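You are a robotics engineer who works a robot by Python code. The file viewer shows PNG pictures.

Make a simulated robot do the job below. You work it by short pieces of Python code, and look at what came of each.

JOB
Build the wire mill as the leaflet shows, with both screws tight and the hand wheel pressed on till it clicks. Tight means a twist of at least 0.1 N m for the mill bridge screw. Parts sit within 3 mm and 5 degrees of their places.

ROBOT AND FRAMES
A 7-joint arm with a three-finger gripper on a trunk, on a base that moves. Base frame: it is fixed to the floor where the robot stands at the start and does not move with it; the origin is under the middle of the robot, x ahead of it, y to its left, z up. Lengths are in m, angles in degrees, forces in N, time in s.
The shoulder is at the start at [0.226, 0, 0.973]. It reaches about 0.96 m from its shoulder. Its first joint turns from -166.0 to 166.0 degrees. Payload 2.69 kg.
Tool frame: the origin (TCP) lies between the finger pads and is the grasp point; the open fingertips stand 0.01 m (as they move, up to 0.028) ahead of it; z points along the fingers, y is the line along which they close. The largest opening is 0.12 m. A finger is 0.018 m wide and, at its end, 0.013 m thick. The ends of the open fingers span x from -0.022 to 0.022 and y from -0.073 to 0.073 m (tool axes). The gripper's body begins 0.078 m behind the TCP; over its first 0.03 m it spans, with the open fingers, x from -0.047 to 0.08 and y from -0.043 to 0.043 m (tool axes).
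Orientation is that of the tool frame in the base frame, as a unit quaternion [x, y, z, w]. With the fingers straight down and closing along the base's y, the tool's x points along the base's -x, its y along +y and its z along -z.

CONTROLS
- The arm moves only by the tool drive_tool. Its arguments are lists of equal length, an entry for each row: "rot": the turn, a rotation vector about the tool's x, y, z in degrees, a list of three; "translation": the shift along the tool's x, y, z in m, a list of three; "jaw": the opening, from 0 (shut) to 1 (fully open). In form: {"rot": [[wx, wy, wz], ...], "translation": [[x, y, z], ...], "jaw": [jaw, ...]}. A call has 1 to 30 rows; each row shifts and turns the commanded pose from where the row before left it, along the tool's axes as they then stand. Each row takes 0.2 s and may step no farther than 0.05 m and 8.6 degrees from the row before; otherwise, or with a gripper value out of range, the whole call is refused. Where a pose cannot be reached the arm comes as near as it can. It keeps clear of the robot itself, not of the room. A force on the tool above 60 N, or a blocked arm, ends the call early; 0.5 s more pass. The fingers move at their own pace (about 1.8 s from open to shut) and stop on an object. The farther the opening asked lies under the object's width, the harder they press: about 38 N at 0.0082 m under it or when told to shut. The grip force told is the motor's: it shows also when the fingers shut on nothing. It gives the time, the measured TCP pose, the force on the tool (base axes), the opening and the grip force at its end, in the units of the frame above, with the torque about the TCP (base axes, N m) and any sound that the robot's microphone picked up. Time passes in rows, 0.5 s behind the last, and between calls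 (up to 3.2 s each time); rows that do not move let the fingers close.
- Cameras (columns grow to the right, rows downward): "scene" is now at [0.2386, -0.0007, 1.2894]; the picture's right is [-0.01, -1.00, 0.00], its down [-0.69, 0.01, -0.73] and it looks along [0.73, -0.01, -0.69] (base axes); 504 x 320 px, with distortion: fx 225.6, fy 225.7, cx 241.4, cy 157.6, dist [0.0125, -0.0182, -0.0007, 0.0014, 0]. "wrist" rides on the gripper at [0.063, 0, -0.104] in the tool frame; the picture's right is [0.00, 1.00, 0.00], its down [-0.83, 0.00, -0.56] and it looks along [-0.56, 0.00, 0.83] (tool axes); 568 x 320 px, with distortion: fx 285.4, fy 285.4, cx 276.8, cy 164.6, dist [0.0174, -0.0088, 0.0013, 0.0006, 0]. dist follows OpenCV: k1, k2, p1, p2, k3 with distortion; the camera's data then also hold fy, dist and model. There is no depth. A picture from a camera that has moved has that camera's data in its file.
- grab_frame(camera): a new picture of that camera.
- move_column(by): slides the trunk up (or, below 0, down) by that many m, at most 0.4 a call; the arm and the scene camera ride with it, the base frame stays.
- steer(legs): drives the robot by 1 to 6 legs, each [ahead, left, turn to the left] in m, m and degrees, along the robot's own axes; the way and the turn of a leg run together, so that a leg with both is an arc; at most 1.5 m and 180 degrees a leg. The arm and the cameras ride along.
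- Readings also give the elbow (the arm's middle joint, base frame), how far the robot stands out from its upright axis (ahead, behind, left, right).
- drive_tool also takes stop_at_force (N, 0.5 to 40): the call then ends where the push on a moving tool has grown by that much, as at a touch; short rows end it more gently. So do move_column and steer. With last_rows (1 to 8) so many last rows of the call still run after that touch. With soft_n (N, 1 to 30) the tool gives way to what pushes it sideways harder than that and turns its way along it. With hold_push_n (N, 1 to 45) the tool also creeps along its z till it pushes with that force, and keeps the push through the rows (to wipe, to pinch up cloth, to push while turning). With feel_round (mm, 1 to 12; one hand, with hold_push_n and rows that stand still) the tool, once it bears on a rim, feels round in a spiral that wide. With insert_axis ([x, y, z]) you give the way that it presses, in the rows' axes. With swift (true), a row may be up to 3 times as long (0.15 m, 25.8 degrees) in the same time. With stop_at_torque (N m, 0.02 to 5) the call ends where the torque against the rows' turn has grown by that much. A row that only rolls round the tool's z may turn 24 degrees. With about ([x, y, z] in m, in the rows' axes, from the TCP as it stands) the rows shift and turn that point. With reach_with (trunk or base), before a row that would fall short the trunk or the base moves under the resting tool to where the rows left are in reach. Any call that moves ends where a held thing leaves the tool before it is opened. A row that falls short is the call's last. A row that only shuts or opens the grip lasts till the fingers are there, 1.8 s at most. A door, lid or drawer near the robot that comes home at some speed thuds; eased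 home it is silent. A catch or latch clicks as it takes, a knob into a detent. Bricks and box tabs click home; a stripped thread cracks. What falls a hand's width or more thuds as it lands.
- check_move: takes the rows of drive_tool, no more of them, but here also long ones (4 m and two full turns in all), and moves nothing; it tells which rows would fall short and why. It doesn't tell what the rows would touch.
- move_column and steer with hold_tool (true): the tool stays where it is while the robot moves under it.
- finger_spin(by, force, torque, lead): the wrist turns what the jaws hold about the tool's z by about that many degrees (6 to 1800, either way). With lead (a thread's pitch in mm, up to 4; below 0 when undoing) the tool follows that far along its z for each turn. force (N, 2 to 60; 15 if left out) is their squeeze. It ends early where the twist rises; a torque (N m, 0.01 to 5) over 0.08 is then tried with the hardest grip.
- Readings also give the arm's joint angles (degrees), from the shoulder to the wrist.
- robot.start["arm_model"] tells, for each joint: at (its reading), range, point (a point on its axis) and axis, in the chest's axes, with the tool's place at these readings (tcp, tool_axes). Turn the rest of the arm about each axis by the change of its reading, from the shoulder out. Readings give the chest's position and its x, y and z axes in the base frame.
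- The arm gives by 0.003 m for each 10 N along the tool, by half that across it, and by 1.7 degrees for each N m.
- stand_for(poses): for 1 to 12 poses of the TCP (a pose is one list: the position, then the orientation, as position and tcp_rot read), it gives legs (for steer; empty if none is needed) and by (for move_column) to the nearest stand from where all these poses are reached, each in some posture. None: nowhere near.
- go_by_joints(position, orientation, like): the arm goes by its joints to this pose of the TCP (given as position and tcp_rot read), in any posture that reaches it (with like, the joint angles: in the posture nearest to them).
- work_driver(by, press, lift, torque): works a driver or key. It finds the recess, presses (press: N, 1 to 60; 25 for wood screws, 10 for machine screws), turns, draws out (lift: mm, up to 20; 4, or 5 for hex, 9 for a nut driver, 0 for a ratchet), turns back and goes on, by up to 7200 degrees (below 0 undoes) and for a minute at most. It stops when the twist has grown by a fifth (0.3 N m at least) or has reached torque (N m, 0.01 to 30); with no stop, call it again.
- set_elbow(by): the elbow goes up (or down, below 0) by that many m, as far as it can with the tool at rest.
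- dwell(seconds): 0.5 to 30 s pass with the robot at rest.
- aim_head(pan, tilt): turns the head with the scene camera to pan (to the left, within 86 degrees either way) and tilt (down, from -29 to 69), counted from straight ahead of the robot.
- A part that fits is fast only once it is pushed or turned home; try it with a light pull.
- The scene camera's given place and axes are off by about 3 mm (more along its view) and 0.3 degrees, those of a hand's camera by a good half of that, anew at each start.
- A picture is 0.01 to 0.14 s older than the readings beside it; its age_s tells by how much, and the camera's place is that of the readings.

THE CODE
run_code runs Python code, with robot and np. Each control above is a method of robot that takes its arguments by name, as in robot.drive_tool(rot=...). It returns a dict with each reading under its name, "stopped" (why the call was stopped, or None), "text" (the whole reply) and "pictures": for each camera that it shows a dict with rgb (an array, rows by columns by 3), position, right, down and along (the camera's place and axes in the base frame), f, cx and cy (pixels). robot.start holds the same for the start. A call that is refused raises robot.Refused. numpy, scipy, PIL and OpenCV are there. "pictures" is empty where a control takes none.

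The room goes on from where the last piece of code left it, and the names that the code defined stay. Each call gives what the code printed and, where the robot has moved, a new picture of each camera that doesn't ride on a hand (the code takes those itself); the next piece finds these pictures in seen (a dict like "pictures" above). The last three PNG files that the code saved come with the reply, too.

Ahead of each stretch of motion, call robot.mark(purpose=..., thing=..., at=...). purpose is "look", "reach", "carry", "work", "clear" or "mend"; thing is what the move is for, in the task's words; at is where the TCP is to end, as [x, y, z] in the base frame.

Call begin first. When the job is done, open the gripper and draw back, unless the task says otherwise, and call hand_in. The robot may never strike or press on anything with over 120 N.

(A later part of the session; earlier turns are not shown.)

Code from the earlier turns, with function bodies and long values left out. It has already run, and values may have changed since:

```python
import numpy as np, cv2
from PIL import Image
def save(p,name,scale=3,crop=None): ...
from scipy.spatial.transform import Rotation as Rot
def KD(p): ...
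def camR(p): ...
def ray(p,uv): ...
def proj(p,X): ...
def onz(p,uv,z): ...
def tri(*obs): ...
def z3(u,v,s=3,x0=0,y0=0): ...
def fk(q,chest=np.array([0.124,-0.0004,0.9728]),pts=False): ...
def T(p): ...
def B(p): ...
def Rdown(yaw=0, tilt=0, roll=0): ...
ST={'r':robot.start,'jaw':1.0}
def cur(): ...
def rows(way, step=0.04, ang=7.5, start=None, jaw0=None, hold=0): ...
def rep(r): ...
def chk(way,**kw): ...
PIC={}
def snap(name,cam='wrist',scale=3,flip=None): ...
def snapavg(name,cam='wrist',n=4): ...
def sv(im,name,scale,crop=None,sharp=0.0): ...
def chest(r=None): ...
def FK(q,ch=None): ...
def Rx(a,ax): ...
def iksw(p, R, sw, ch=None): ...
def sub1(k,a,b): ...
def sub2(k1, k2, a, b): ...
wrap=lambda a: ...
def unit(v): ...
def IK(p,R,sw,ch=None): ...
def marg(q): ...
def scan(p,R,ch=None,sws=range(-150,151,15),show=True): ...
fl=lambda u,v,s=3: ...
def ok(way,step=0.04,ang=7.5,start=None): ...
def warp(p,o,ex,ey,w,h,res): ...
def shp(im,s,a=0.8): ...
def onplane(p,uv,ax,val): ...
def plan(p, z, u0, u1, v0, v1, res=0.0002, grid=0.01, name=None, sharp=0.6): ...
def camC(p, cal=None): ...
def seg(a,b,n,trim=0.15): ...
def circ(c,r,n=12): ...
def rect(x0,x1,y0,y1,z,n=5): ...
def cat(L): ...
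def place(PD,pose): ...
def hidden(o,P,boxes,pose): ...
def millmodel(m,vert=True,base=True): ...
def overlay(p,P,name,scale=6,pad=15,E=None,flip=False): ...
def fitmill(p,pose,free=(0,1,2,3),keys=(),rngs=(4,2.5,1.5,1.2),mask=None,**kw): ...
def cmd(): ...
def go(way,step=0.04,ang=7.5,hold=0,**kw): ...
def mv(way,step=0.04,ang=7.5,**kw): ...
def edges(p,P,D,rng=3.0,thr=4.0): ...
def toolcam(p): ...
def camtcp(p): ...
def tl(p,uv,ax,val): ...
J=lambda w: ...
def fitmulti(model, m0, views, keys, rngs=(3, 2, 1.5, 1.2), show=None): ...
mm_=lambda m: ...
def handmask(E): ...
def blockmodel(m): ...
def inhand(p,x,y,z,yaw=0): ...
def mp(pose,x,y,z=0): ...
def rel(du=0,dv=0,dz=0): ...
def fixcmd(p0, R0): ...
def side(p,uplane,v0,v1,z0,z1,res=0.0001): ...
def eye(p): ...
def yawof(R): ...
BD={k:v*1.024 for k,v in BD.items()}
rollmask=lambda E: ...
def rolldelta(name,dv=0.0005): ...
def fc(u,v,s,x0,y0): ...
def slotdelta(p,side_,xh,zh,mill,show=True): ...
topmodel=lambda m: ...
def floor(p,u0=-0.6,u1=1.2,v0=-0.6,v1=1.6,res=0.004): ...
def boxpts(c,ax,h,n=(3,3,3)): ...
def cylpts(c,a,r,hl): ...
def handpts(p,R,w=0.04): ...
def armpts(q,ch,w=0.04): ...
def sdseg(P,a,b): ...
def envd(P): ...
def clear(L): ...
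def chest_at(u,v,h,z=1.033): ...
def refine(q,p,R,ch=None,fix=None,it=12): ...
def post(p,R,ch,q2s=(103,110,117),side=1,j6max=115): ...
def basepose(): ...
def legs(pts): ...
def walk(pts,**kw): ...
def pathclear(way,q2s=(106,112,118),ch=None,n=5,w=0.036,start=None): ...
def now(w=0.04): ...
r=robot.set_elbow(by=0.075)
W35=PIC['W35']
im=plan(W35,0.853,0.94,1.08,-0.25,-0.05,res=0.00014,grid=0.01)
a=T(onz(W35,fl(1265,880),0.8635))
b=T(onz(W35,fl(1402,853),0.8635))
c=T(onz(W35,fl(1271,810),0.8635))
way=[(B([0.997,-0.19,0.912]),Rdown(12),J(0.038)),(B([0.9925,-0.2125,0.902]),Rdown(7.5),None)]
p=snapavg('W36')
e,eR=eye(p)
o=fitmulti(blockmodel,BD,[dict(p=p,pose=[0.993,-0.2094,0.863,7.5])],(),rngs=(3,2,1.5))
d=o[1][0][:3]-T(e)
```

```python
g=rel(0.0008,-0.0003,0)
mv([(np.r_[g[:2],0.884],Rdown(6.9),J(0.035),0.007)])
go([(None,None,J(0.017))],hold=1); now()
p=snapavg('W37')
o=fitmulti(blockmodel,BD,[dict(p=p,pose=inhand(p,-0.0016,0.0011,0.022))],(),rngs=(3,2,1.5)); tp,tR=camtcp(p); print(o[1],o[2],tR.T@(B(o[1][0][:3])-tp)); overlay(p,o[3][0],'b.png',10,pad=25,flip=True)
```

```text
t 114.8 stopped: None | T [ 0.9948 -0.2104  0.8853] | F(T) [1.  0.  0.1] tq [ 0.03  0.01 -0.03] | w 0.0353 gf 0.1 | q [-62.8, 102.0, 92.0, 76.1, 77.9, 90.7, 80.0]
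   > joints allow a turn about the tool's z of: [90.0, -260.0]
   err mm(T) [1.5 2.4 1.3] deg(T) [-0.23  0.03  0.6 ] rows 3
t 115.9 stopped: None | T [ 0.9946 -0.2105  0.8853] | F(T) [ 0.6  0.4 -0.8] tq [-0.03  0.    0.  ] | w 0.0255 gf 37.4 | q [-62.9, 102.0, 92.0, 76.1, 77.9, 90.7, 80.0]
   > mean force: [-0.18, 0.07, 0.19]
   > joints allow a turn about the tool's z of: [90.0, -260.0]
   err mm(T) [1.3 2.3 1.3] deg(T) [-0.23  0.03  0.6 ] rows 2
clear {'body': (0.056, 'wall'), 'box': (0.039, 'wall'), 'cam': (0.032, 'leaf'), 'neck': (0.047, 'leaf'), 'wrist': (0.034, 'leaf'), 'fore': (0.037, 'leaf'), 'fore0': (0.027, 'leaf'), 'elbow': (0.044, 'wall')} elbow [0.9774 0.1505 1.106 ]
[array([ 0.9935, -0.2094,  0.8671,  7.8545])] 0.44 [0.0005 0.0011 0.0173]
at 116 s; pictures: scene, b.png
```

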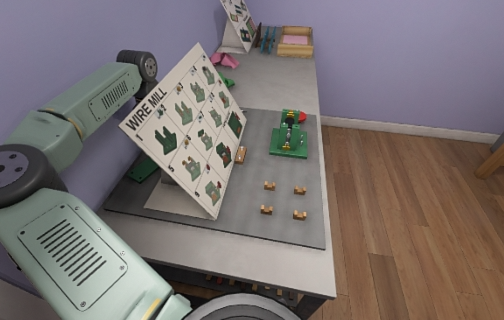

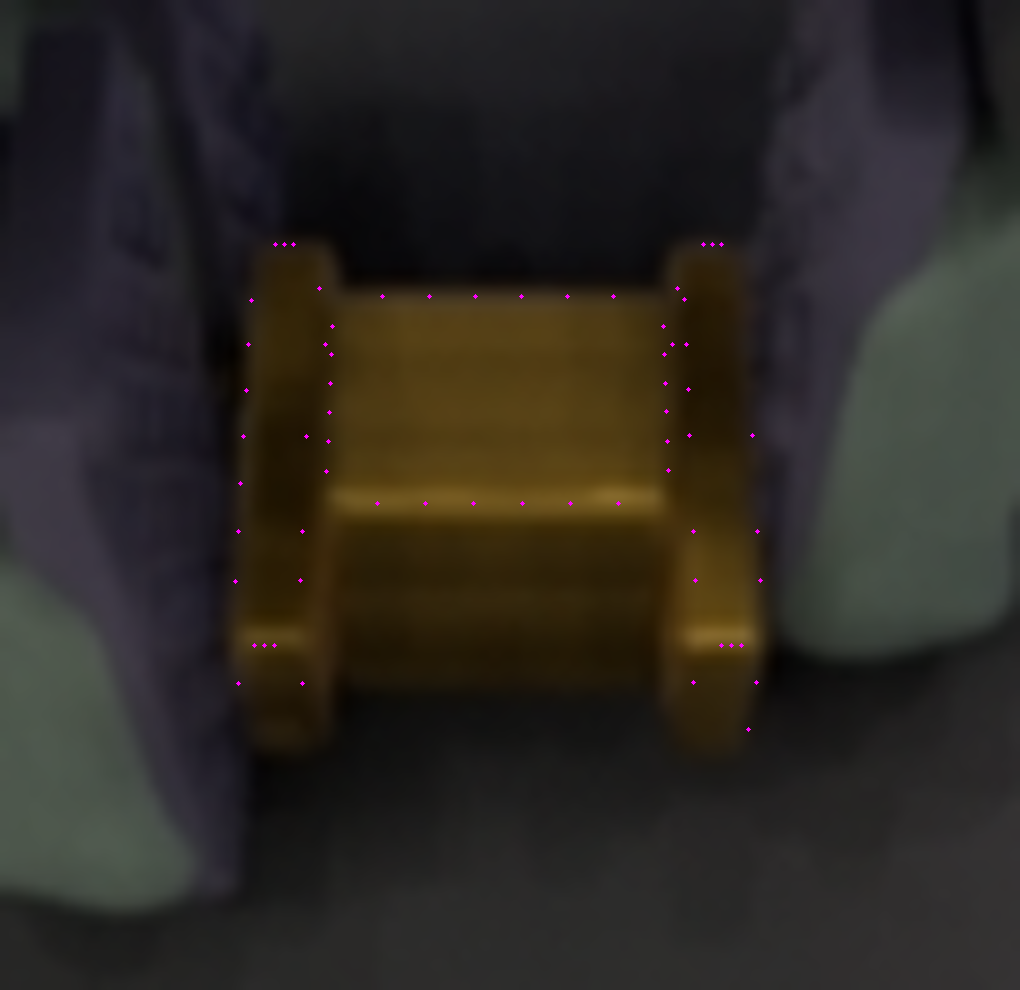

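```python
way=[(B([0.994,-0.21,0.905]),None,None,0.012),(B([0.997,-0.17,0.917]),Rdown(16),None),(B([0.997,0.03,0.917]),Rdown(25),None),(B([0.98,0.09,0.925]),None,None),(B([0.87,0.11,0.97]),Rdown(15),None),(B([0.80,0.09,1.0]),Rdown(0),None)]
pathclear(way,q2s=(101,108),n=3)
ch=chest_at(0.478,0.505,-79.4)
pathclear([(B([0.62,-0.1,1.01]),Rdown(0),None),(B([0.61,-0.265,1.0]),None,None),(B([0.61,-0.265,0.97]),None,None)],q2s=(100,106,112),ch=ch,start=(B([0.67,0.09,1.0]),Rdown(0)),n=4)
```

```text
0 [ 0.994 -0.21   0.905] hand (0.021, 'cam', 'leaf') {101: (0.023, 'fore0', 'leaf'), 108: (0.02, 'fore0', 'leaf')} [-62 108  97  75  71  88  82]
1 [ 0.997 -0.17   0.917] hand (0.018, 'cam', 'leaf') {101: (0.033, 'elbow', 'wall'), 108: (0.034, 'wrist', 'leaf')} [-69 108  92  83  72  90  72]
2 [0.997 0.03  0.917] hand (0.012, 'cam', 'prop') {101: (0.019, 'elbow', 'wall'), 108: (0.025, 'elbow', 'wall')} [-103  108   83  114   71   89   63]
3 [0.98  0.09  0.925] hand (0.019, 'cam', 'leaf') {101: (0.038, 'elbow', 'wall'), 108: (0.038, 'wrist', 'leaf')} [-114  108   78  123   69   90   65]
4 [0.87 0.11 0.97] hand (0.034, 'cam', 'leaf') {101: (0.052, 'elbow', 'wall'), 108: (0.068, 'wrist', 'leaf')} [-116  108   62  136   58   95   59]
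5 [0.8  0.09 1.  ] hand (0.048, 'knuck', 'leaf') {101: (0.028, 'elbow', 'wall'), 108: (0.045, 'elbow', 'wall')} [-105  108   54  138   51   98   58]
0 [ 0.62 -0.1   1.01] hand (0.14, 'fing', 'leaf') {100: (0.07, 'elbow', 'leaf'), 106: (0.093, 'elbow', 'leaf'), 112: (0.118, 'elbow', 'leaf')} [-65 106  66 115  65 104  45]
1 [ 0.61  -0.265  1.   ] hand (0.168, 'fing', 'leaf') {100: (0.033, 'elbow', 'leaf'), 106: (0.051, 'elbow', 'leaf'), 112: (0.075, 'elbow', 'leaf')} [-42 106  78  82  75 104  57]
2 [ 0.61  -0.265  0.97 ] hand (0.156, 'fing', 'leaf') {100: (0.039, 'elbow', 'leaf'), 106: (0.054, 'elbow', 'leaf'), 112: (0.077, 'elbow', 'leaf')} [-43 106  82  85  75  99  56]
at 116 s; pictures: none, as the robot has not moved
```

```python
robot.mark(purpose='carry',thing='fourth bearing block onto the left journal',at=list(B([0.611,-0.265,0.97])))
way=[(B([0.994,-0.21,0.903]),None,None,0.012),(B([0.998,-0.17,0.914]),Rdown(20),None),(B([0.999,0.03,0.914]),Rdown(28),None),(B([0.98,0.09,0.925]),None,None),(B([0.87,0.11,0.97]),Rdown(15),None),(B([0.82,0.10,1.0]),Rdown(5),None)]
mv(way,step=0.03); now()
r=walk([(0.44,0.505,-79.4)])
```

```text
t 120.7 stopped: None | T [0.8211 0.1016 1.0011] | F(T) [0.5 0.3 0.5] tq [0.01 0.03 0.02] | w 0.0255 gf 36.6 | q [-111.2, 109.7, 54.7, 138.1, 50.6, 96.3, 59.7]
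   > joints allow a turn about the tool's z of: [120.0, 0.0]
   err mm(T) [1.1 1.6 1.1] deg(T) [-0.21  0.15  0.24] rows 21
clear {'body': (0.059, 'leaf'), 'fing': (0.057, 'leaf'), 'knuck': (0.052, 'leaf')} elbow [0.946  0.4364 1.1725]
[[-0.03  -0.165  0.   ]]
t 123.4 stopped: None | T [0.6522 0.099  1.0002] | F(T) [ 0.2  0.5 -0.6] tq [ 0.04 -0.01  0.03] | w 0.0255 gf 36.6 | q [-108.8, 106.4, 54.3, 138.4, 52.2, 99.1, 57.2]
base [  0.4342   0.5071 -79.3   ] cmd err [ 1.4346  1.1689 -2.8084] [-0.2139  0.1309  0.2443] elbow [0.7896 0.4252 1.1569]
at 123 s; pictures: scene
```

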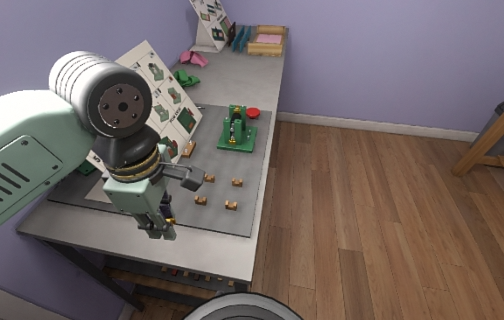

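```python
p_,R_=cmd(); p_[2]=0.9995; ST['cmd']=(p_,R_)
mv([(B([0.612,-0.22,1.012]),Rdown(-0.7),None),(B([0.6105,-0.266,1.008]),None,None,0.025),(B([0.6105,-0.266,0.997]),None,None,0.01)]); now()
p=snapavg('W38'); d,mz=slotdelta(p,1,-0.002,0.023,[0.6124,-0.304,0.95,-0.4])
```

```text
t 126.4 stopped: None | T [ 0.6126 -0.2643  0.9976] | F(T) [ 0.5 -0.  -1.1] tq [-0.04  0.01  0.  ] | w 0.0255 gf 37.2 | q [-45.8, 111.3, 85.1, 79.8, 69.6, 97.9, 64.5]
   > joints allow a turn about the tool's z of: [110.0, -240.0]
   err mm(T) [2.1 1.7 0.6] deg(T) [-0.2   0.16  0.41] rows 13
clear {} elbow [0.7392 0.0724 1.1689]
block [array([ 0.6129, -0.2644,  0.9762, -0.5618])] 0.23 [-0.001   0.0013  0.0203] mill [array([ 0.6127, -0.3037,  0.9493, -0.3958])] 0.24 delta [  0.0131  -1.0392 -26.9056] [ -0.9566  -0.8153 -24.2351]
at 126 s; pictures: scene, a.png
```

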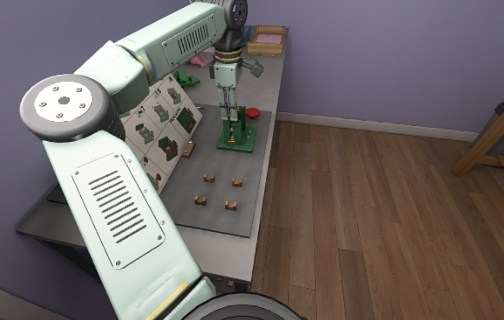

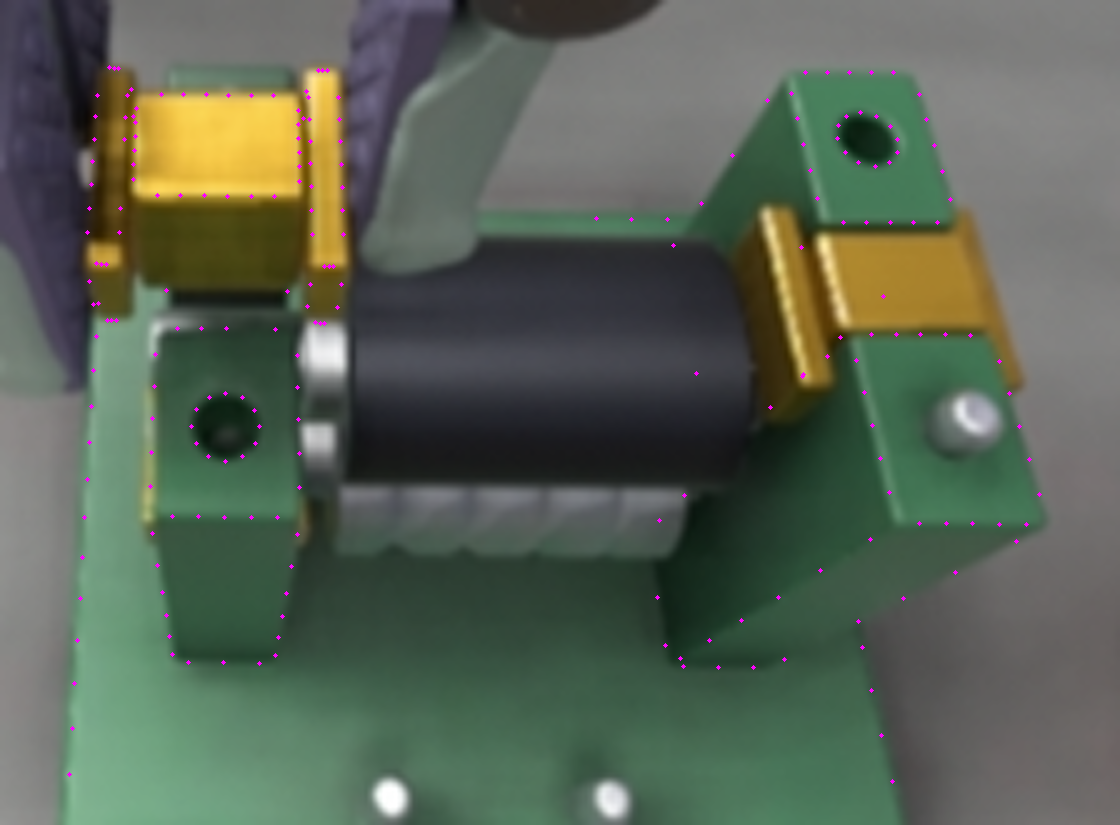

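```python
mv([(rel(-0.0002,-0.001,-0.006),None,None,0.003)])
p=snapavg('W39'); d,mz=slotdelta(p,1,-0.0015,0.0215,[0.6124,-0.304,0.95,-0.4])
```

```text
t 127.2 stopped: None | T [ 0.6126 -0.2644  0.9908] | F(T) [-0.7  0.3 -0.2] tq [-0.01  0.06 -0.02] | w 0.0255 gf 36.8 | q [-45.9, 110.9, 85.4, 80.2, 69.9, 97.4, 64.3]
   > joints allow a turn about the tool's z of: [110.0, -240.0]
   err mm(T) [ 2.3  2.6 -0.2] deg(T) [-0.2   0.16  0.41] rows 3
block [array([ 0.6123, -0.2642,  0.9717, -0.2782])] 0.16 [-0.001   0.0013  0.0203] mill [array([ 0.6123, -0.3035,  0.9503, -0.3397])] 0.2 delta [  0.2994  -1.1531 -21.3481] [ -0.1467  -0.9244 -20.172 ]
at 127 s; pictures: scene, a.png
```

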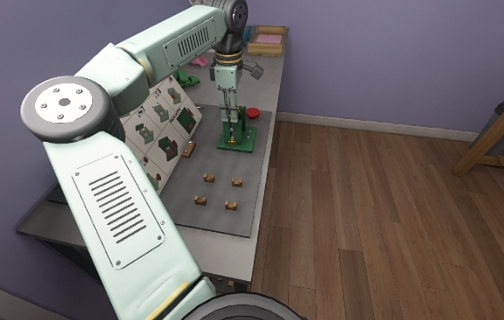

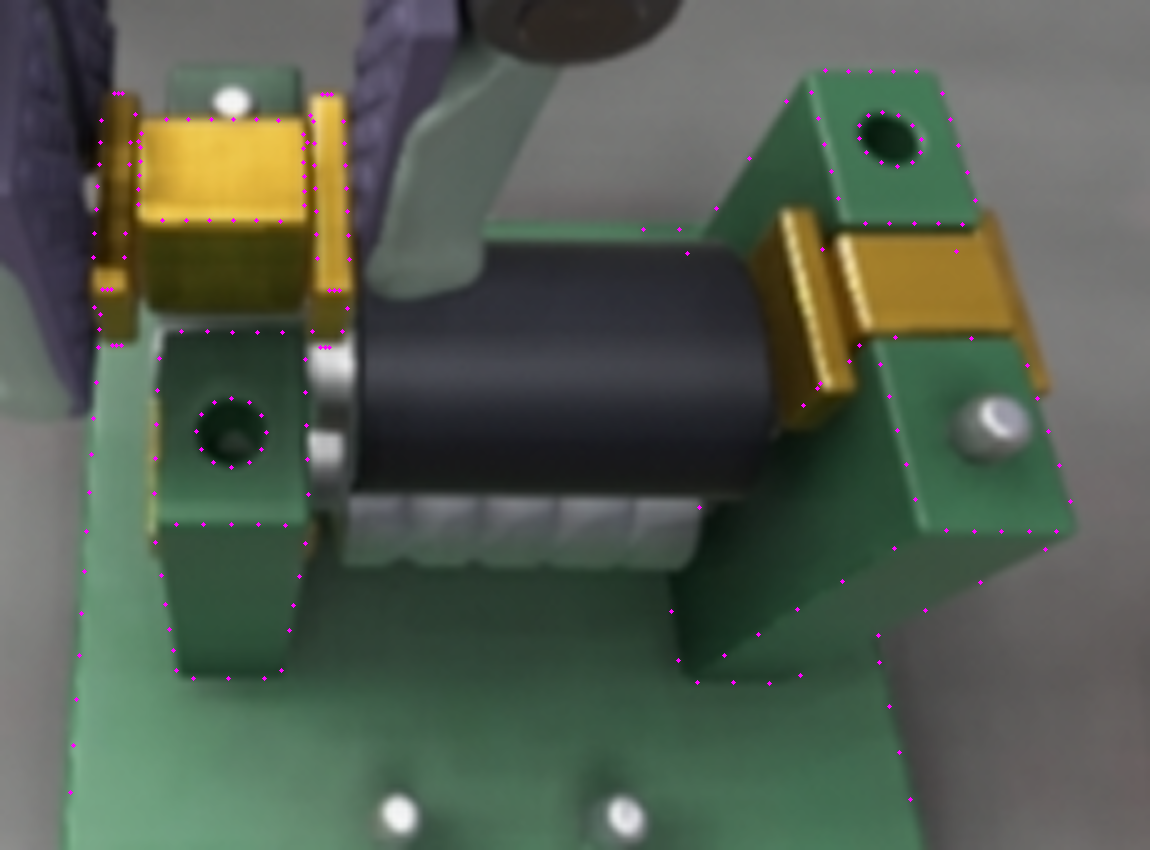

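```python
g=rel(0,-0.0011,0); c0=(g,cmd()[1])
mv([(g+[0,0,-0.001],None,None,0.004),(g+[0,0,-0.018],None,None,0.003),(g+[0,0,-0.028],None,None,0.002)],stop_at_force=6)
fixcmd(*c0)
p=snapavg('W40'); sv(p['rgb'][::-1,::-1],'a.png',4,(150,60,500,320),0.5)
```

```text
t 130.4 stopped: stopped in row 12: the force on the tool changed by as much as was asked; the commanded pose now lies on the row's line, as far along as the tool got | T [ 0.612  -0.2666  0.9689] | F(T) [0.2 0.5 0. ] tq [0.   0.03 0.01] | w 0.0255 gf 37.4 | q [-46.5, 109.3, 86.5, 82.3, 71.4, 95.2, 63.5]
   > joints allow a turn about the tool's z of: [110.0, -240.0]
   > stopped in row 12: the force on the tool changed by as much as was asked; the commanded pose now lies on the row's line, as far along as the tool got
   err mm(T) [1.7 1.5 5.9] deg(T) [-0.54  0.23  0.41] rows 12
   (cmd reset to measured)
at 130 s; pictures: scene, a.png
```

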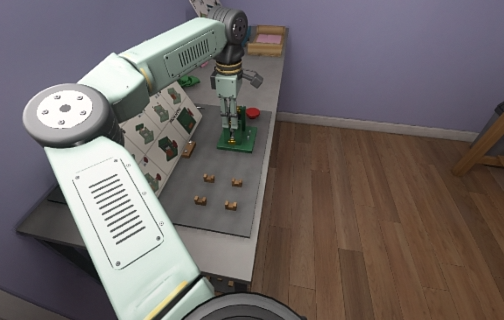

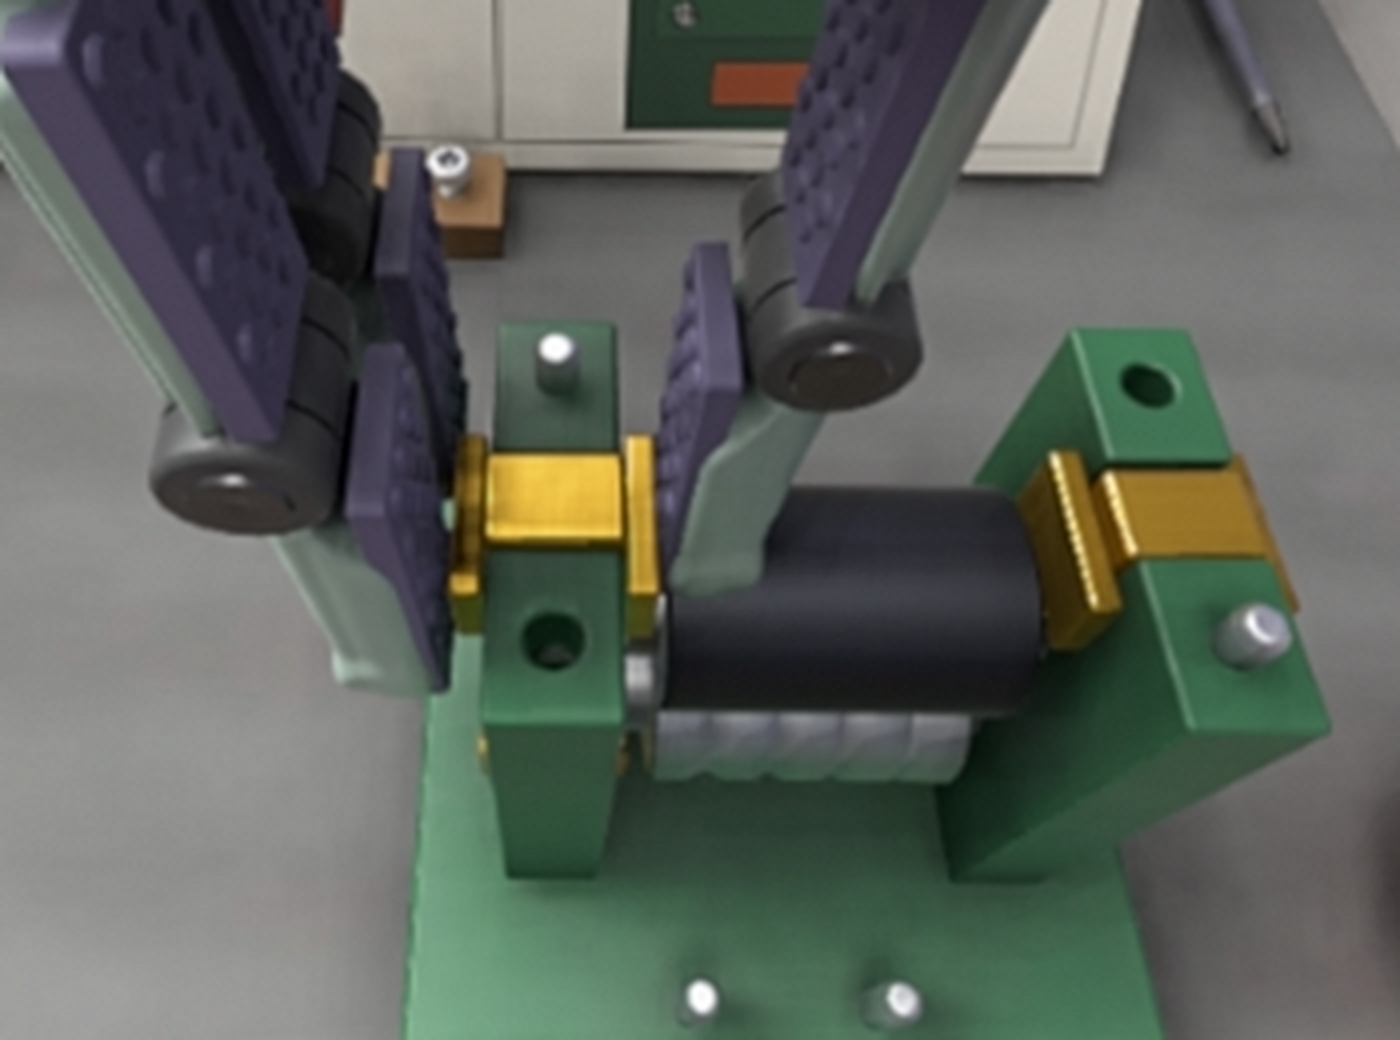

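```python
robot.mark(purpose='clear',thing='fourth bearing block',at=list(B([0.61,-0.268,1.01])))
go([(None,None,J(0.035))])
mv([(rel(0,0,0.04),None,None,0.02)])
p=snapavg('W41'); sv(p['rgb'][::-1,::-1],'a.png',5,(170,100,480,320),0.5)
robot.mark(purpose='reach',thing='mill bridge behind the leaflet',at=list(B([1.01,-0.115,0.876])))
mv([(B([0.62,-0.1,1.01]),Rdown(10),J(0.045)),(B([0.66,0.10,1.0]),Rdown(25),J(0.05))])
r=walk([(0.595,0.505,-79.3)])
wayIn=[(B([0.88,0.11,0.96]),Rdown(30),None),(B([0.985,0.095,0.925]),Rdown(35),None),(B([0.998,0.03,0.917]),Rdown(45),J(0.06)),(B([1.008,-0.115,0.905]),Rdown(67.5),J(0.068))]
pathclear(wayIn+[(B([1.009,-0.115,0.876]),None,None)],q2s=(100,106),w=0.066,n=4)
```

```text
t 130.9 stopped: None | T [ 0.6143 -0.2648  0.9691] | F(T) [ 0.1 -0.4  1.4] tq [-0.02 -0.01  0.03] | w 0.0354 gf 0.0 | q [-46.3, 109.2, 86.6, 81.7, 71.1, 95.7, 63.9]
   > mean force: [-0.06, 0.05, 0.78]
   > joints allow a turn about the tool's z of: [110.0, -240.0]
   err mm(T) [4.  3.3 0.2] deg(T) [-0.07  0.25  0.3 ] rows 1
t 131.8 stopped: None | T [ 0.6142 -0.2667  1.0061] | F(T) [ 0.1  0.1 -0.4] tq [-0.   -0.01 -0.01] | w 0.0354 gf 0.1 | q [-45.1, 111.8, 84.7, 78.0, 69.3, 99.0, 65.3]
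   > joints allow a turn about the tool's z of: [110.0, -240.0]
   err mm(T) [ 3.9  1.4 -2.8] deg(T) [-0.07  0.25  0.3 ] rows 2
t 134.8 stopped: None | T [0.659  0.102  0.9978] | F(T) [-0.3 -0.6 -0.7] tq [-0.02  0.03  0.  ] | w 0.0506 gf 0.1 | q [-109.4, 104.9, 54.6, 138.6, 53.6, 99.9, 37.8]
   > joints allow a turn about the tool's z of: [140.0, -20.0]
   err mm(T) [-1.   2.  -2.2] deg(T) [-0.34 -0.12  0.6 ] rows 11
[[0.032 0.158 0.   ]]
t 136.7 stopped: None | T [0.8182 0.1002 0.9957] | F(T) [-0.9  0.5  1. ] tq [-0.02 -0.01  0.05] | w 0.0506 gf 0.0 | q [-109.4, 104.9, 54.7, 138.5, 53.6, 100.0, 37.8]
base [  0.6013   0.5039 -79.3   ] cmd err [-2.0957  2.9975 -5.0955] [-0.3518  0.0018  0.6096] elbow [0.9513 0.4266 1.1488]
0 [0.88 0.11 0.96] hand (0.035, 'knuck', 'leaf') {100: (0.049, 'elbow', 'wall'), 106: (0.065, 'elbow', 'wall')} [-117  106   65  136   61   95   47]
1 [0.985 0.095 0.925] hand (0.02, 'cam', 'leaf') {100: (0.051, 'wrist', 'wall'), 106: (0.05, 'wrist', 'wall')} [-115  106   79  122   70   91   57]
2 [0.998 0.03  0.917] hand (0.022, 'cam', 'leaf') {100: (0.039, 'wrist', 'wall'), 106: (0.038, 'wrist', 'wall')} [-103  106   83  114   72   90   44]
3 [ 1.008 -0.115  0.905] hand (0.019, 'fing', 'prop') {100: (0.026, 'elbow', 'wall'), 106: (0.029, 'wrist', 'wall')} [-79 106  90  92  74  89  21]
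4 [ 1.009 -0.115  0.876] hand (0.02, 'knuck', 'wall') {100: (0.028, 'elbow', 'wall'), 106: (0.028, 'wrist', 'wall')} [-79 106  94  93  74  85  21]
at 137 s; pictures: scene, a.png
```

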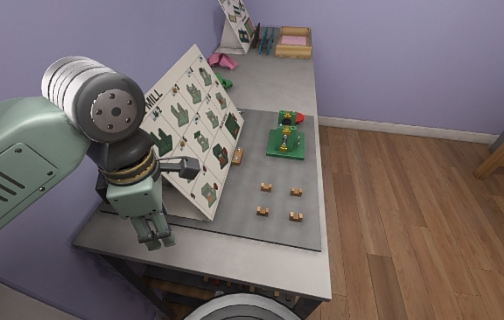

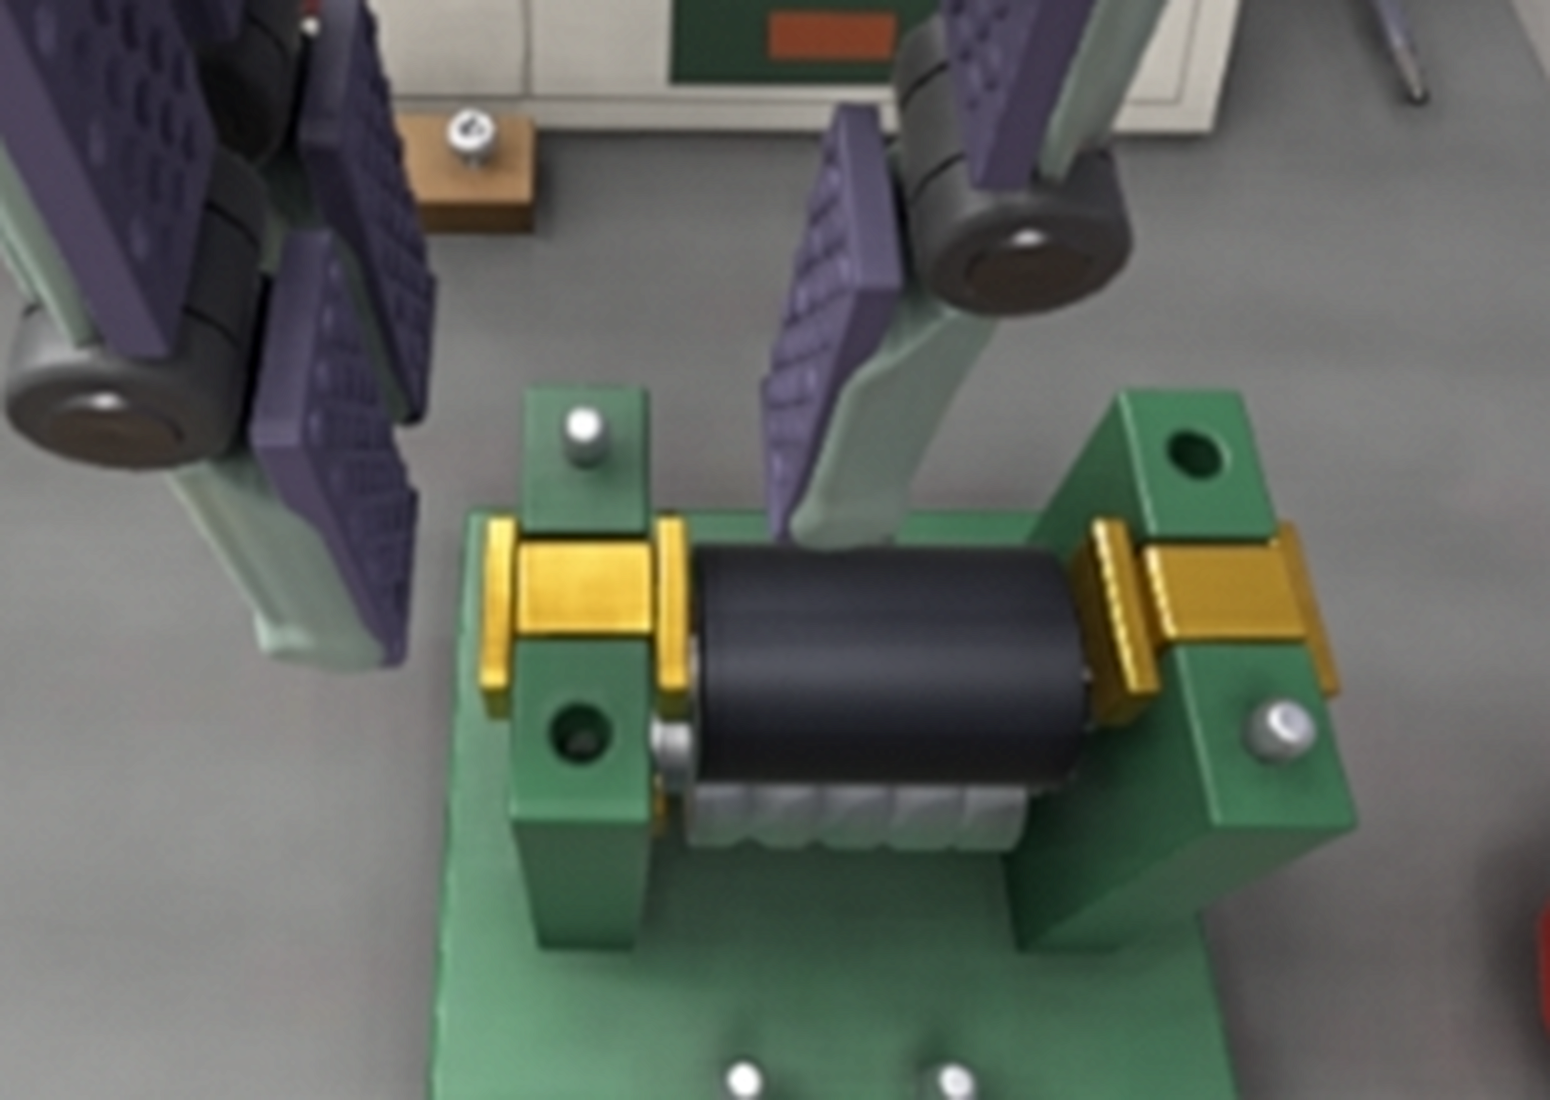

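```python
def resync(rv=(0,0,0),dp=(0,0,0)):
    ST['cmd']=(cur()[0]-B(dp),Rot.from_rotvec(np.radians(B(rv))).as_matrix()@cmd()[1])
resync((-0.2,0.05,0.35))
mv(wayIn,step=0.03); now(0.068)
BR=dict(a=0.027,b=0.0495,hx=0.0176,hy=0.0383,hr=0.0036)
def bridgemodel(m):
    L=rect(-m['a'],m['a'],-m['b'],m['b'],0,14)+[circ((sx*m['hx'],sy*m['hy'],0),m['hr'],14) for sx in(-1,1) for sy in(-1,1)]
    return cat(L),[]
p=snapavg('W42'); sv(np.clip(p['rgb'][::-1,::-1]*1.6,0,255).astype(np.uint8),'a.png',3); e,eR=eye(p)
def bright(p,k=1.8):
    q=dict(p); q['rgb']=np.clip(p['rgb']*k,0,255).astype(np.uint8); return q
o=fitmulti(bridgemodel,BR,[dict(p=bright(p),pose=[1.008,-0.113,0.853,-22.1])],('a','b','hr'),rngs=(7,5,3,2,1.5)); d=o[1][0][:3]-T(e); print(mm_(o[0]),o[1],o[2],T(e),yawof(eR),'delta',d*1000); overlay(bright(p),o[3][0],'b.png',5,pad=25,flip=True)
```

```text
t 140.3 stopped: None | T [ 1.0097 -0.1154  0.9073] | F(T) [-0.1  0.3 -0.1] tq [-0.02  0.01  0.01] | w 0.0705 gf 0.1 | q [-79.1, 103.4, 87.4, 91.4, 76.5, 92.2, 20.1]
   > joints allow a turn about the tool's z of: [150.0, -150.0]
   err mm(T) [ 1.7 -0.4  2.3] deg(T) [0.   0.   0.04] rows 15
clear {'body': (0.022, 'wall'), 'box': (0.038, 'wall'), 'fing': (0.026, 'wall'), 'knuck': (0.018, 'wall'), 'neck': (0.035, 'wall'), 'wrist': (0.027, 'wall'), 'fore': (0.043, 'wall'), 'fore0': (0.032, 'wall'), 'elbow': (0.028, 'wall')} elbow [0.9901 0.2441 1.1225]
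{'a': 27.03, 'b': 49.71, 'hx': 17.6, 'hy': 38.3, 'hr': 3.95} [array([  1.0069,  -0.1133,   0.8551, -21.8831])] 0.13 [ 1.0085 -0.1137  0.9078] 67.64901189026075 delta [ -1.5785   0.4081 -52.6496]
at 140 s; pictures: scene, a.png, b.png
```

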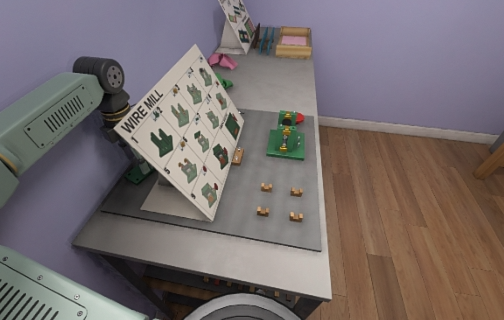

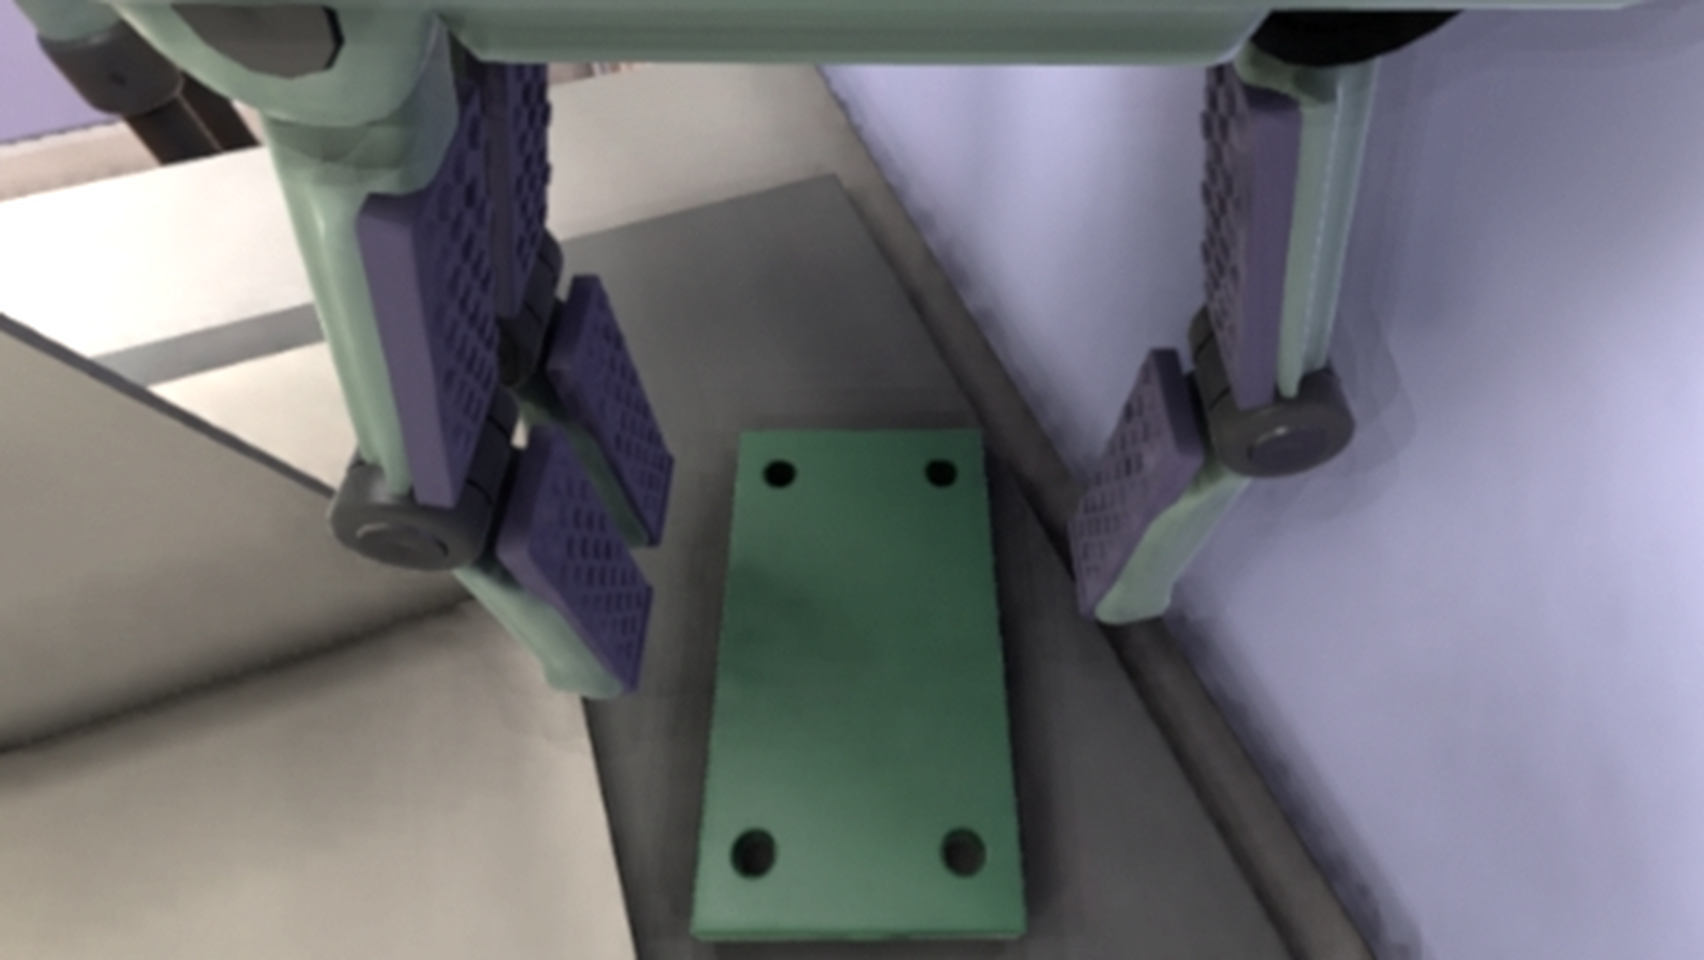

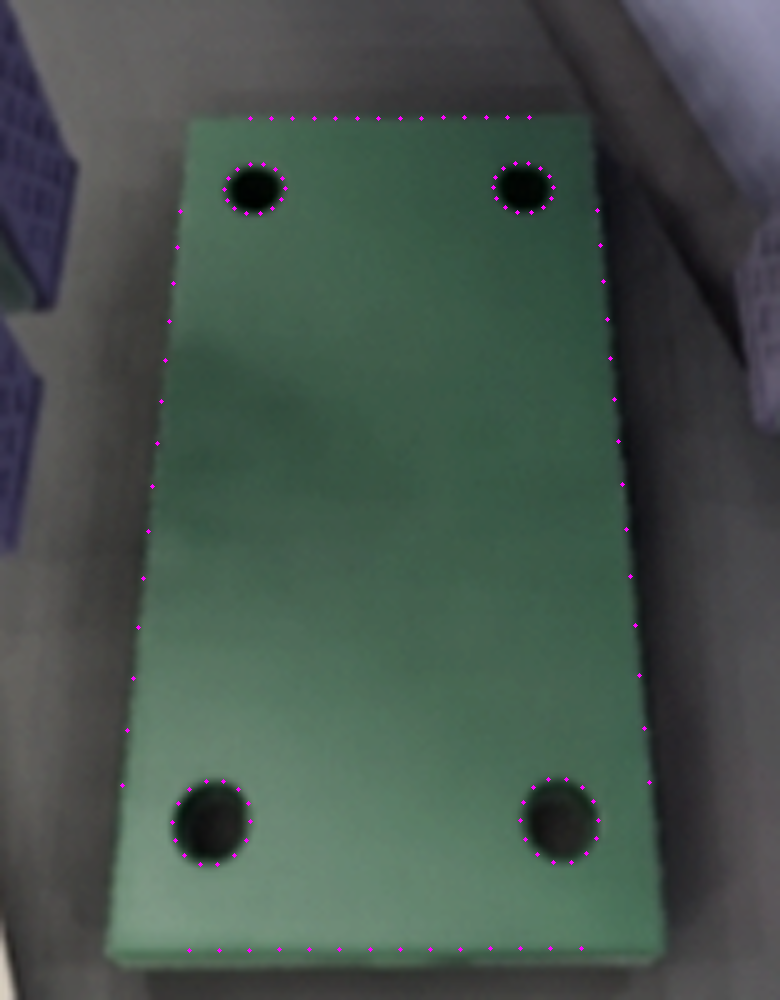

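```python
BR=o[0]
g=rel(-0.0012,0.0008,0); c0=(g,Rdown(68.0))
r=mv([(g+[0,0,-0.02],c0[1],J(0.060),0.008),(g+[0,0,-0.0325],None,None,0.003)],stop_at_force=4)
if r['stopped']: fixcmd(*c0)
else: go([(None,None,J(0.040))],hold=1)
p=snapavg('W43'); e,eR=eye(p); tp,tR=camtcp(p)
o=fitmulti(bridgemodel,BR,[dict(p=bright(p),pose=[1.0069,-0.1133,0.855,-22])],(),rngs=(7,5,3,2,1.5)); print(o[1],o[2],tR.T@(B(o[1][0][:3])-tp),yawof(tR)); overlay(bright(p),o[3][0],'b.png',4,pad=45,flip=True)
```

```text
t 142.4 stopped: None | T [ 1.0083 -0.1145  0.8767] | F(T) [0.1 0.7 1.8] tq [0.04 0.08 0.06] | w 0.0594 gf 0.0 | q [-79.6, 101.3, 89.7, 93.3, 78.7, 89.6, 18.8]
   > joints allow a turn about the tool's z of: [150.0, -190.0]
   err mm(T) [ 1.5 -0.3  4.2] deg(T) [0.   0.   0.19] rows 8
t 143.6 stopped: None | T [ 1.0089 -0.1134  0.8758] | F(T) [-0.8  2.3  2.7] tq [ 0.01  0.17 -0.01] | w 0.0541 gf 38.3 | q [-79.5, 101.3, 89.7, 93.2, 78.7, 89.7, 18.8]
   > mean force: [-0.95, 1.02, 3.32]
   > joints allow a turn about the tool's z of: [150.0, -190.0]
   err mm(T) [2.1 0.8 3.3] deg(T) [0.   0.   0.19] rows 2
[array([  1.0082,  -0.1144,   0.8555, -21.9062])] 0.15 [-0.      0.0012  0.0213] 68.14829998239438
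at 144 s; pictures: scene, b.png
```

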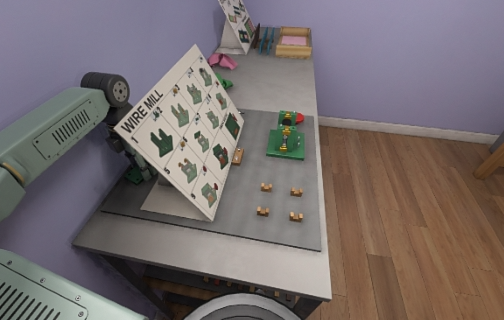

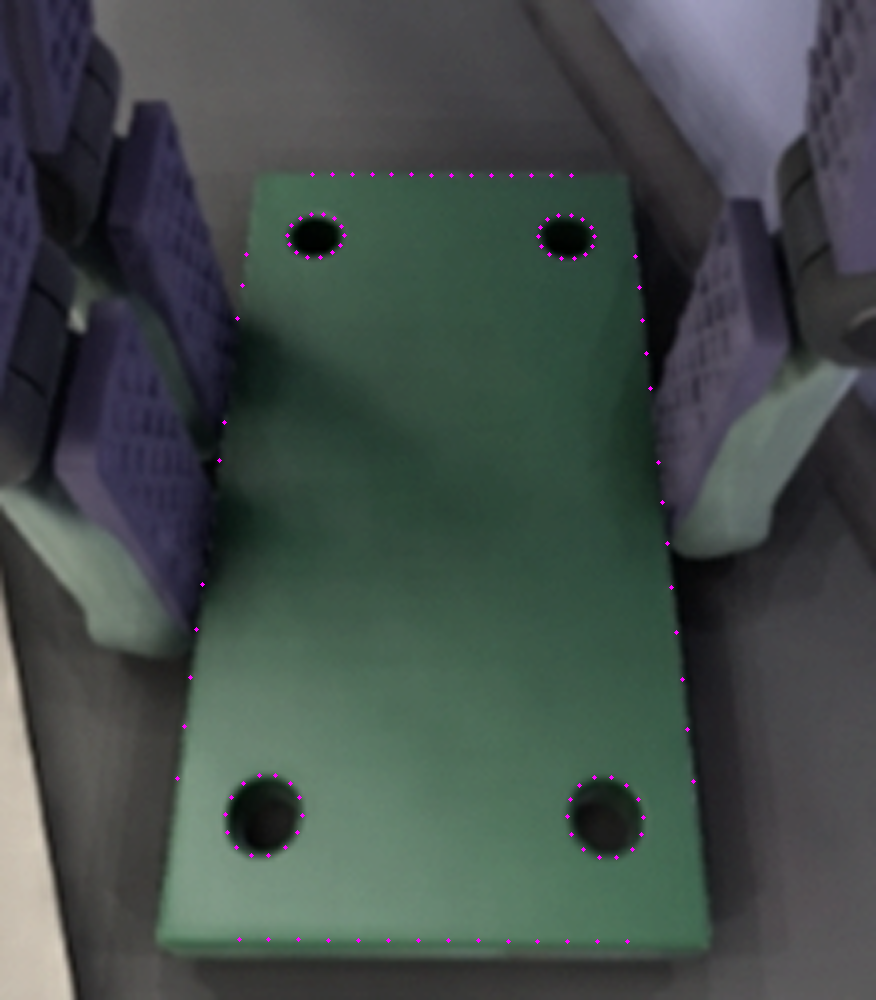

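```python
robot.mark(purpose='carry',thing='mill bridge onto the posts',at=list(B([0.61,-0.303,0.98])))
way=[(rel(-0.002,0,0.03),None,None,0.01),(B([0.998,0.03,0.917]),Rdown(42),None),(B([0.98,0.095,0.925]),Rdown(32),None),(B([0.87,0.11,0.97]),Rdown(20),None),(B([0.80,0.09,1.005]),Rdown(10.5),None)]
pathclear(way,q2s=(101,),w=0.055,n=3)
mv(way,step=0.03); now(0.055)
p=snapavg('W44'); tp,tR=camtcp(p)
o=fitmulti(bridgemodel,BR,[dict(p=p,pose=inhand(p,0,0.0012,0.0213,-90))],(),rngs=(3,2,1.5)); print(o[1],o[2],tR.T@(B(o[1][0][:3])-tp),yawof(tR)); overlay(p,o[3][0],'b.png',4,pad=45,flip=True)
```

```text
0 [ 1.0048 -0.1142  0.9025] hand (0.026, 'body', 'wall') {101: (0.027, 'elbow', 'wall')} [-79 101  86  93  79  94  18]
1 [0.998 0.03  0.917] hand (0.021, 'fing', 'prop') {101: (0.025, 'elbow', 'wall')} [-103  101   79  114   76   95   46]
2 [0.98  0.095 0.925] hand (0.021, 'cam', 'leaf') {101: (0.039, 'wrist', 'leaf')} [-114  101   76  123   73   96   57]
3 [0.87 0.11 0.97] hand (0.029, 'cam', 'leaf') {101: (0.064, 'elbow', 'wall')} [-114  101   61  136   61  101   52]
4 [0.8   0.09  1.005] hand (0.04, 'knuck', 'leaf') {101: (0.038, 'elbow', 'wall')} [-101  101   52  138   53  105   44]
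t 147.9 stopped: None | T [0.7999 0.0909 1.0075] | F(T) [ 0.9  0.5 -3.5] tq [-0.03 -0.01  0.03] | w 0.0541 gf 37.7 | q [-107.3, 108.7, 53.2, 138.3, 50.5, 98.0, 49.7]
   > joints allow a turn about the tool's z of: [130.0, -10.0]
   err mm(T) [-0.1  0.9  2.5] deg(T) [-0.15 -0.33  0.19] rows 19
clear {'fing': (0.044, 'leaf'), 'knuck': (0.048, 'leaf'), 'elbow': (0.059, 'wall')} elbow [0.9511 0.4143 1.1732]
[array([  0.7993,   0.0911,   0.9861, -79.2668])] 0.26 [0.     0.0011 0.0214] 10.7388606746058
at 148 s; pictures: scene, b.png
```

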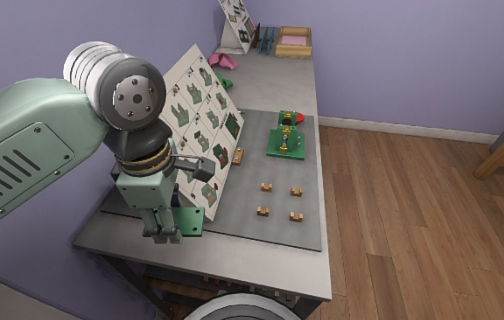

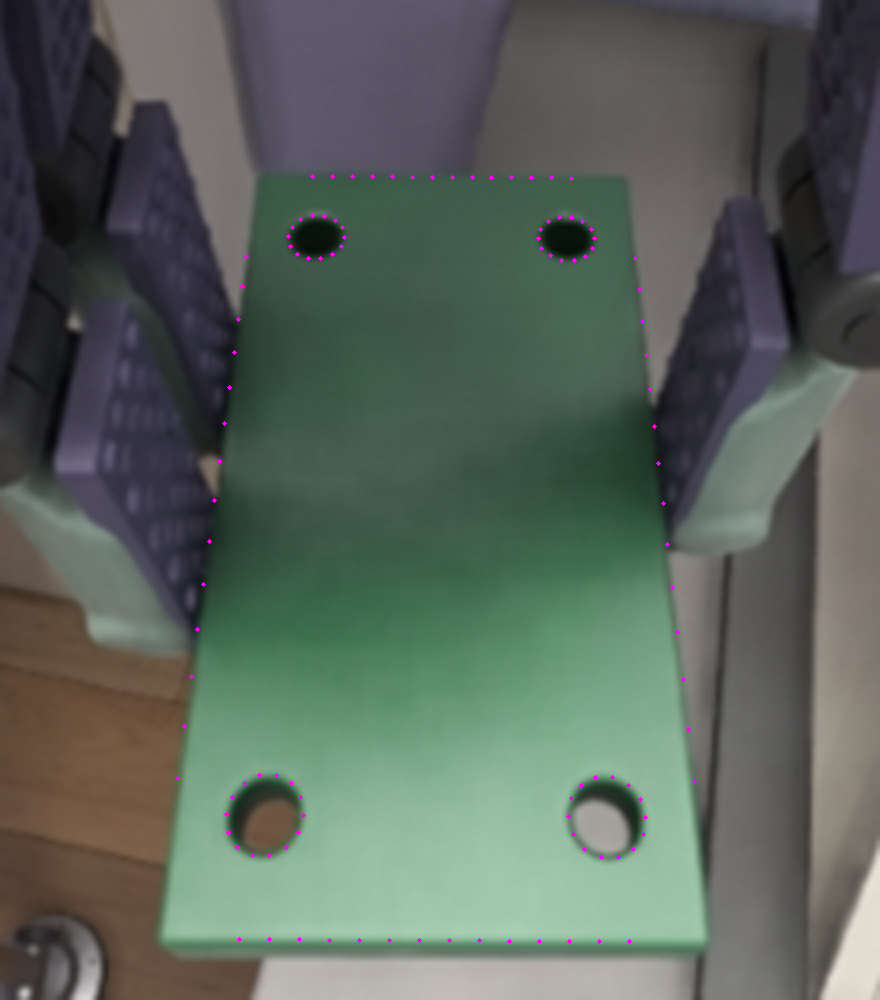

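```python
r=walk([(0.06,0.22,0),(0.055,-0.33,0)])
resync((-0.1,-0.15,0.1),(0,0,1e-3))
print(T(cmd()[0]),yawof(cmd()[1]))
mv([(B([0.60,-0.295,1.003]),Rdown(89.6),None),(B([0.6095,-0.3015,0.997]),None,None,0.012),(B([0.6095,-0.3015,0.9885]),None,None,0.008)])
p=snapavg('W45'); sv(p['rgb'][::-1,::-1],'a.png',5,(150,90,430,320),0.5); tp,tR=camtcp(p)
o=fitmulti(bridgemodel,BR,[dict(p=p,pose=inhand(p,0,0.0012,0.0213,-90))],(),rngs=(3,2,1.5)); print(o[1],o[2],tR.T@(B(o[1][0][:3])-tp))
s=snapavg('S11','scene'); sv(s,'b.png',12,(180,160,290,245),0.6)
```

```text
[[-0.256 -0.612 79.3  ]
 [-0.005 -0.55   0.   ]]
t 157.5 stopped: None | T [ 0.5077 -0.2047  1.0082] | F(T) [ 0.5  0.5 -2.5] tq [-0.   -0.01  0.  ] | w 0.0541 gf 37.5 | q [-107.3, 108.6, 53.3, 138.2, 50.5, 98.0, 49.8]
   > cut short: leg 1
base [ 0.0663 -0.3338  0.8   ] cmd err [-0.7521  1.5514  3.645 ] [ 0.2013 -0.2896  0.4348] elbow [ 0.2128 -0.0066  1.1701]
[ 0.5077 -0.2047  1.0072] 90.93824431133928
t 159.5 stopped: None | T [ 0.6087 -0.3028  0.989 ] | F(T) [-1.  -1.  -2.6] tq [ 0.01  0.02 -0.01] | w 0.0541 gf 38.5 | q [-76.3, 110.6, 64.8, 129.7, 58.5, 95.1, 31.6]
   > joints allow a turn about the tool's z of: [150.0, -20.0]
   err mm(T) [-0.8 -1.3  0.5] deg(T) [ 0.41 -0.    0.37] rows 8
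[array([ 0.608 , -0.3014,  0.9677, -0.1255])] 0.13 [-0.0001  0.001   0.0213]
at 159 s; pictures: scene, a.png, b.png
```

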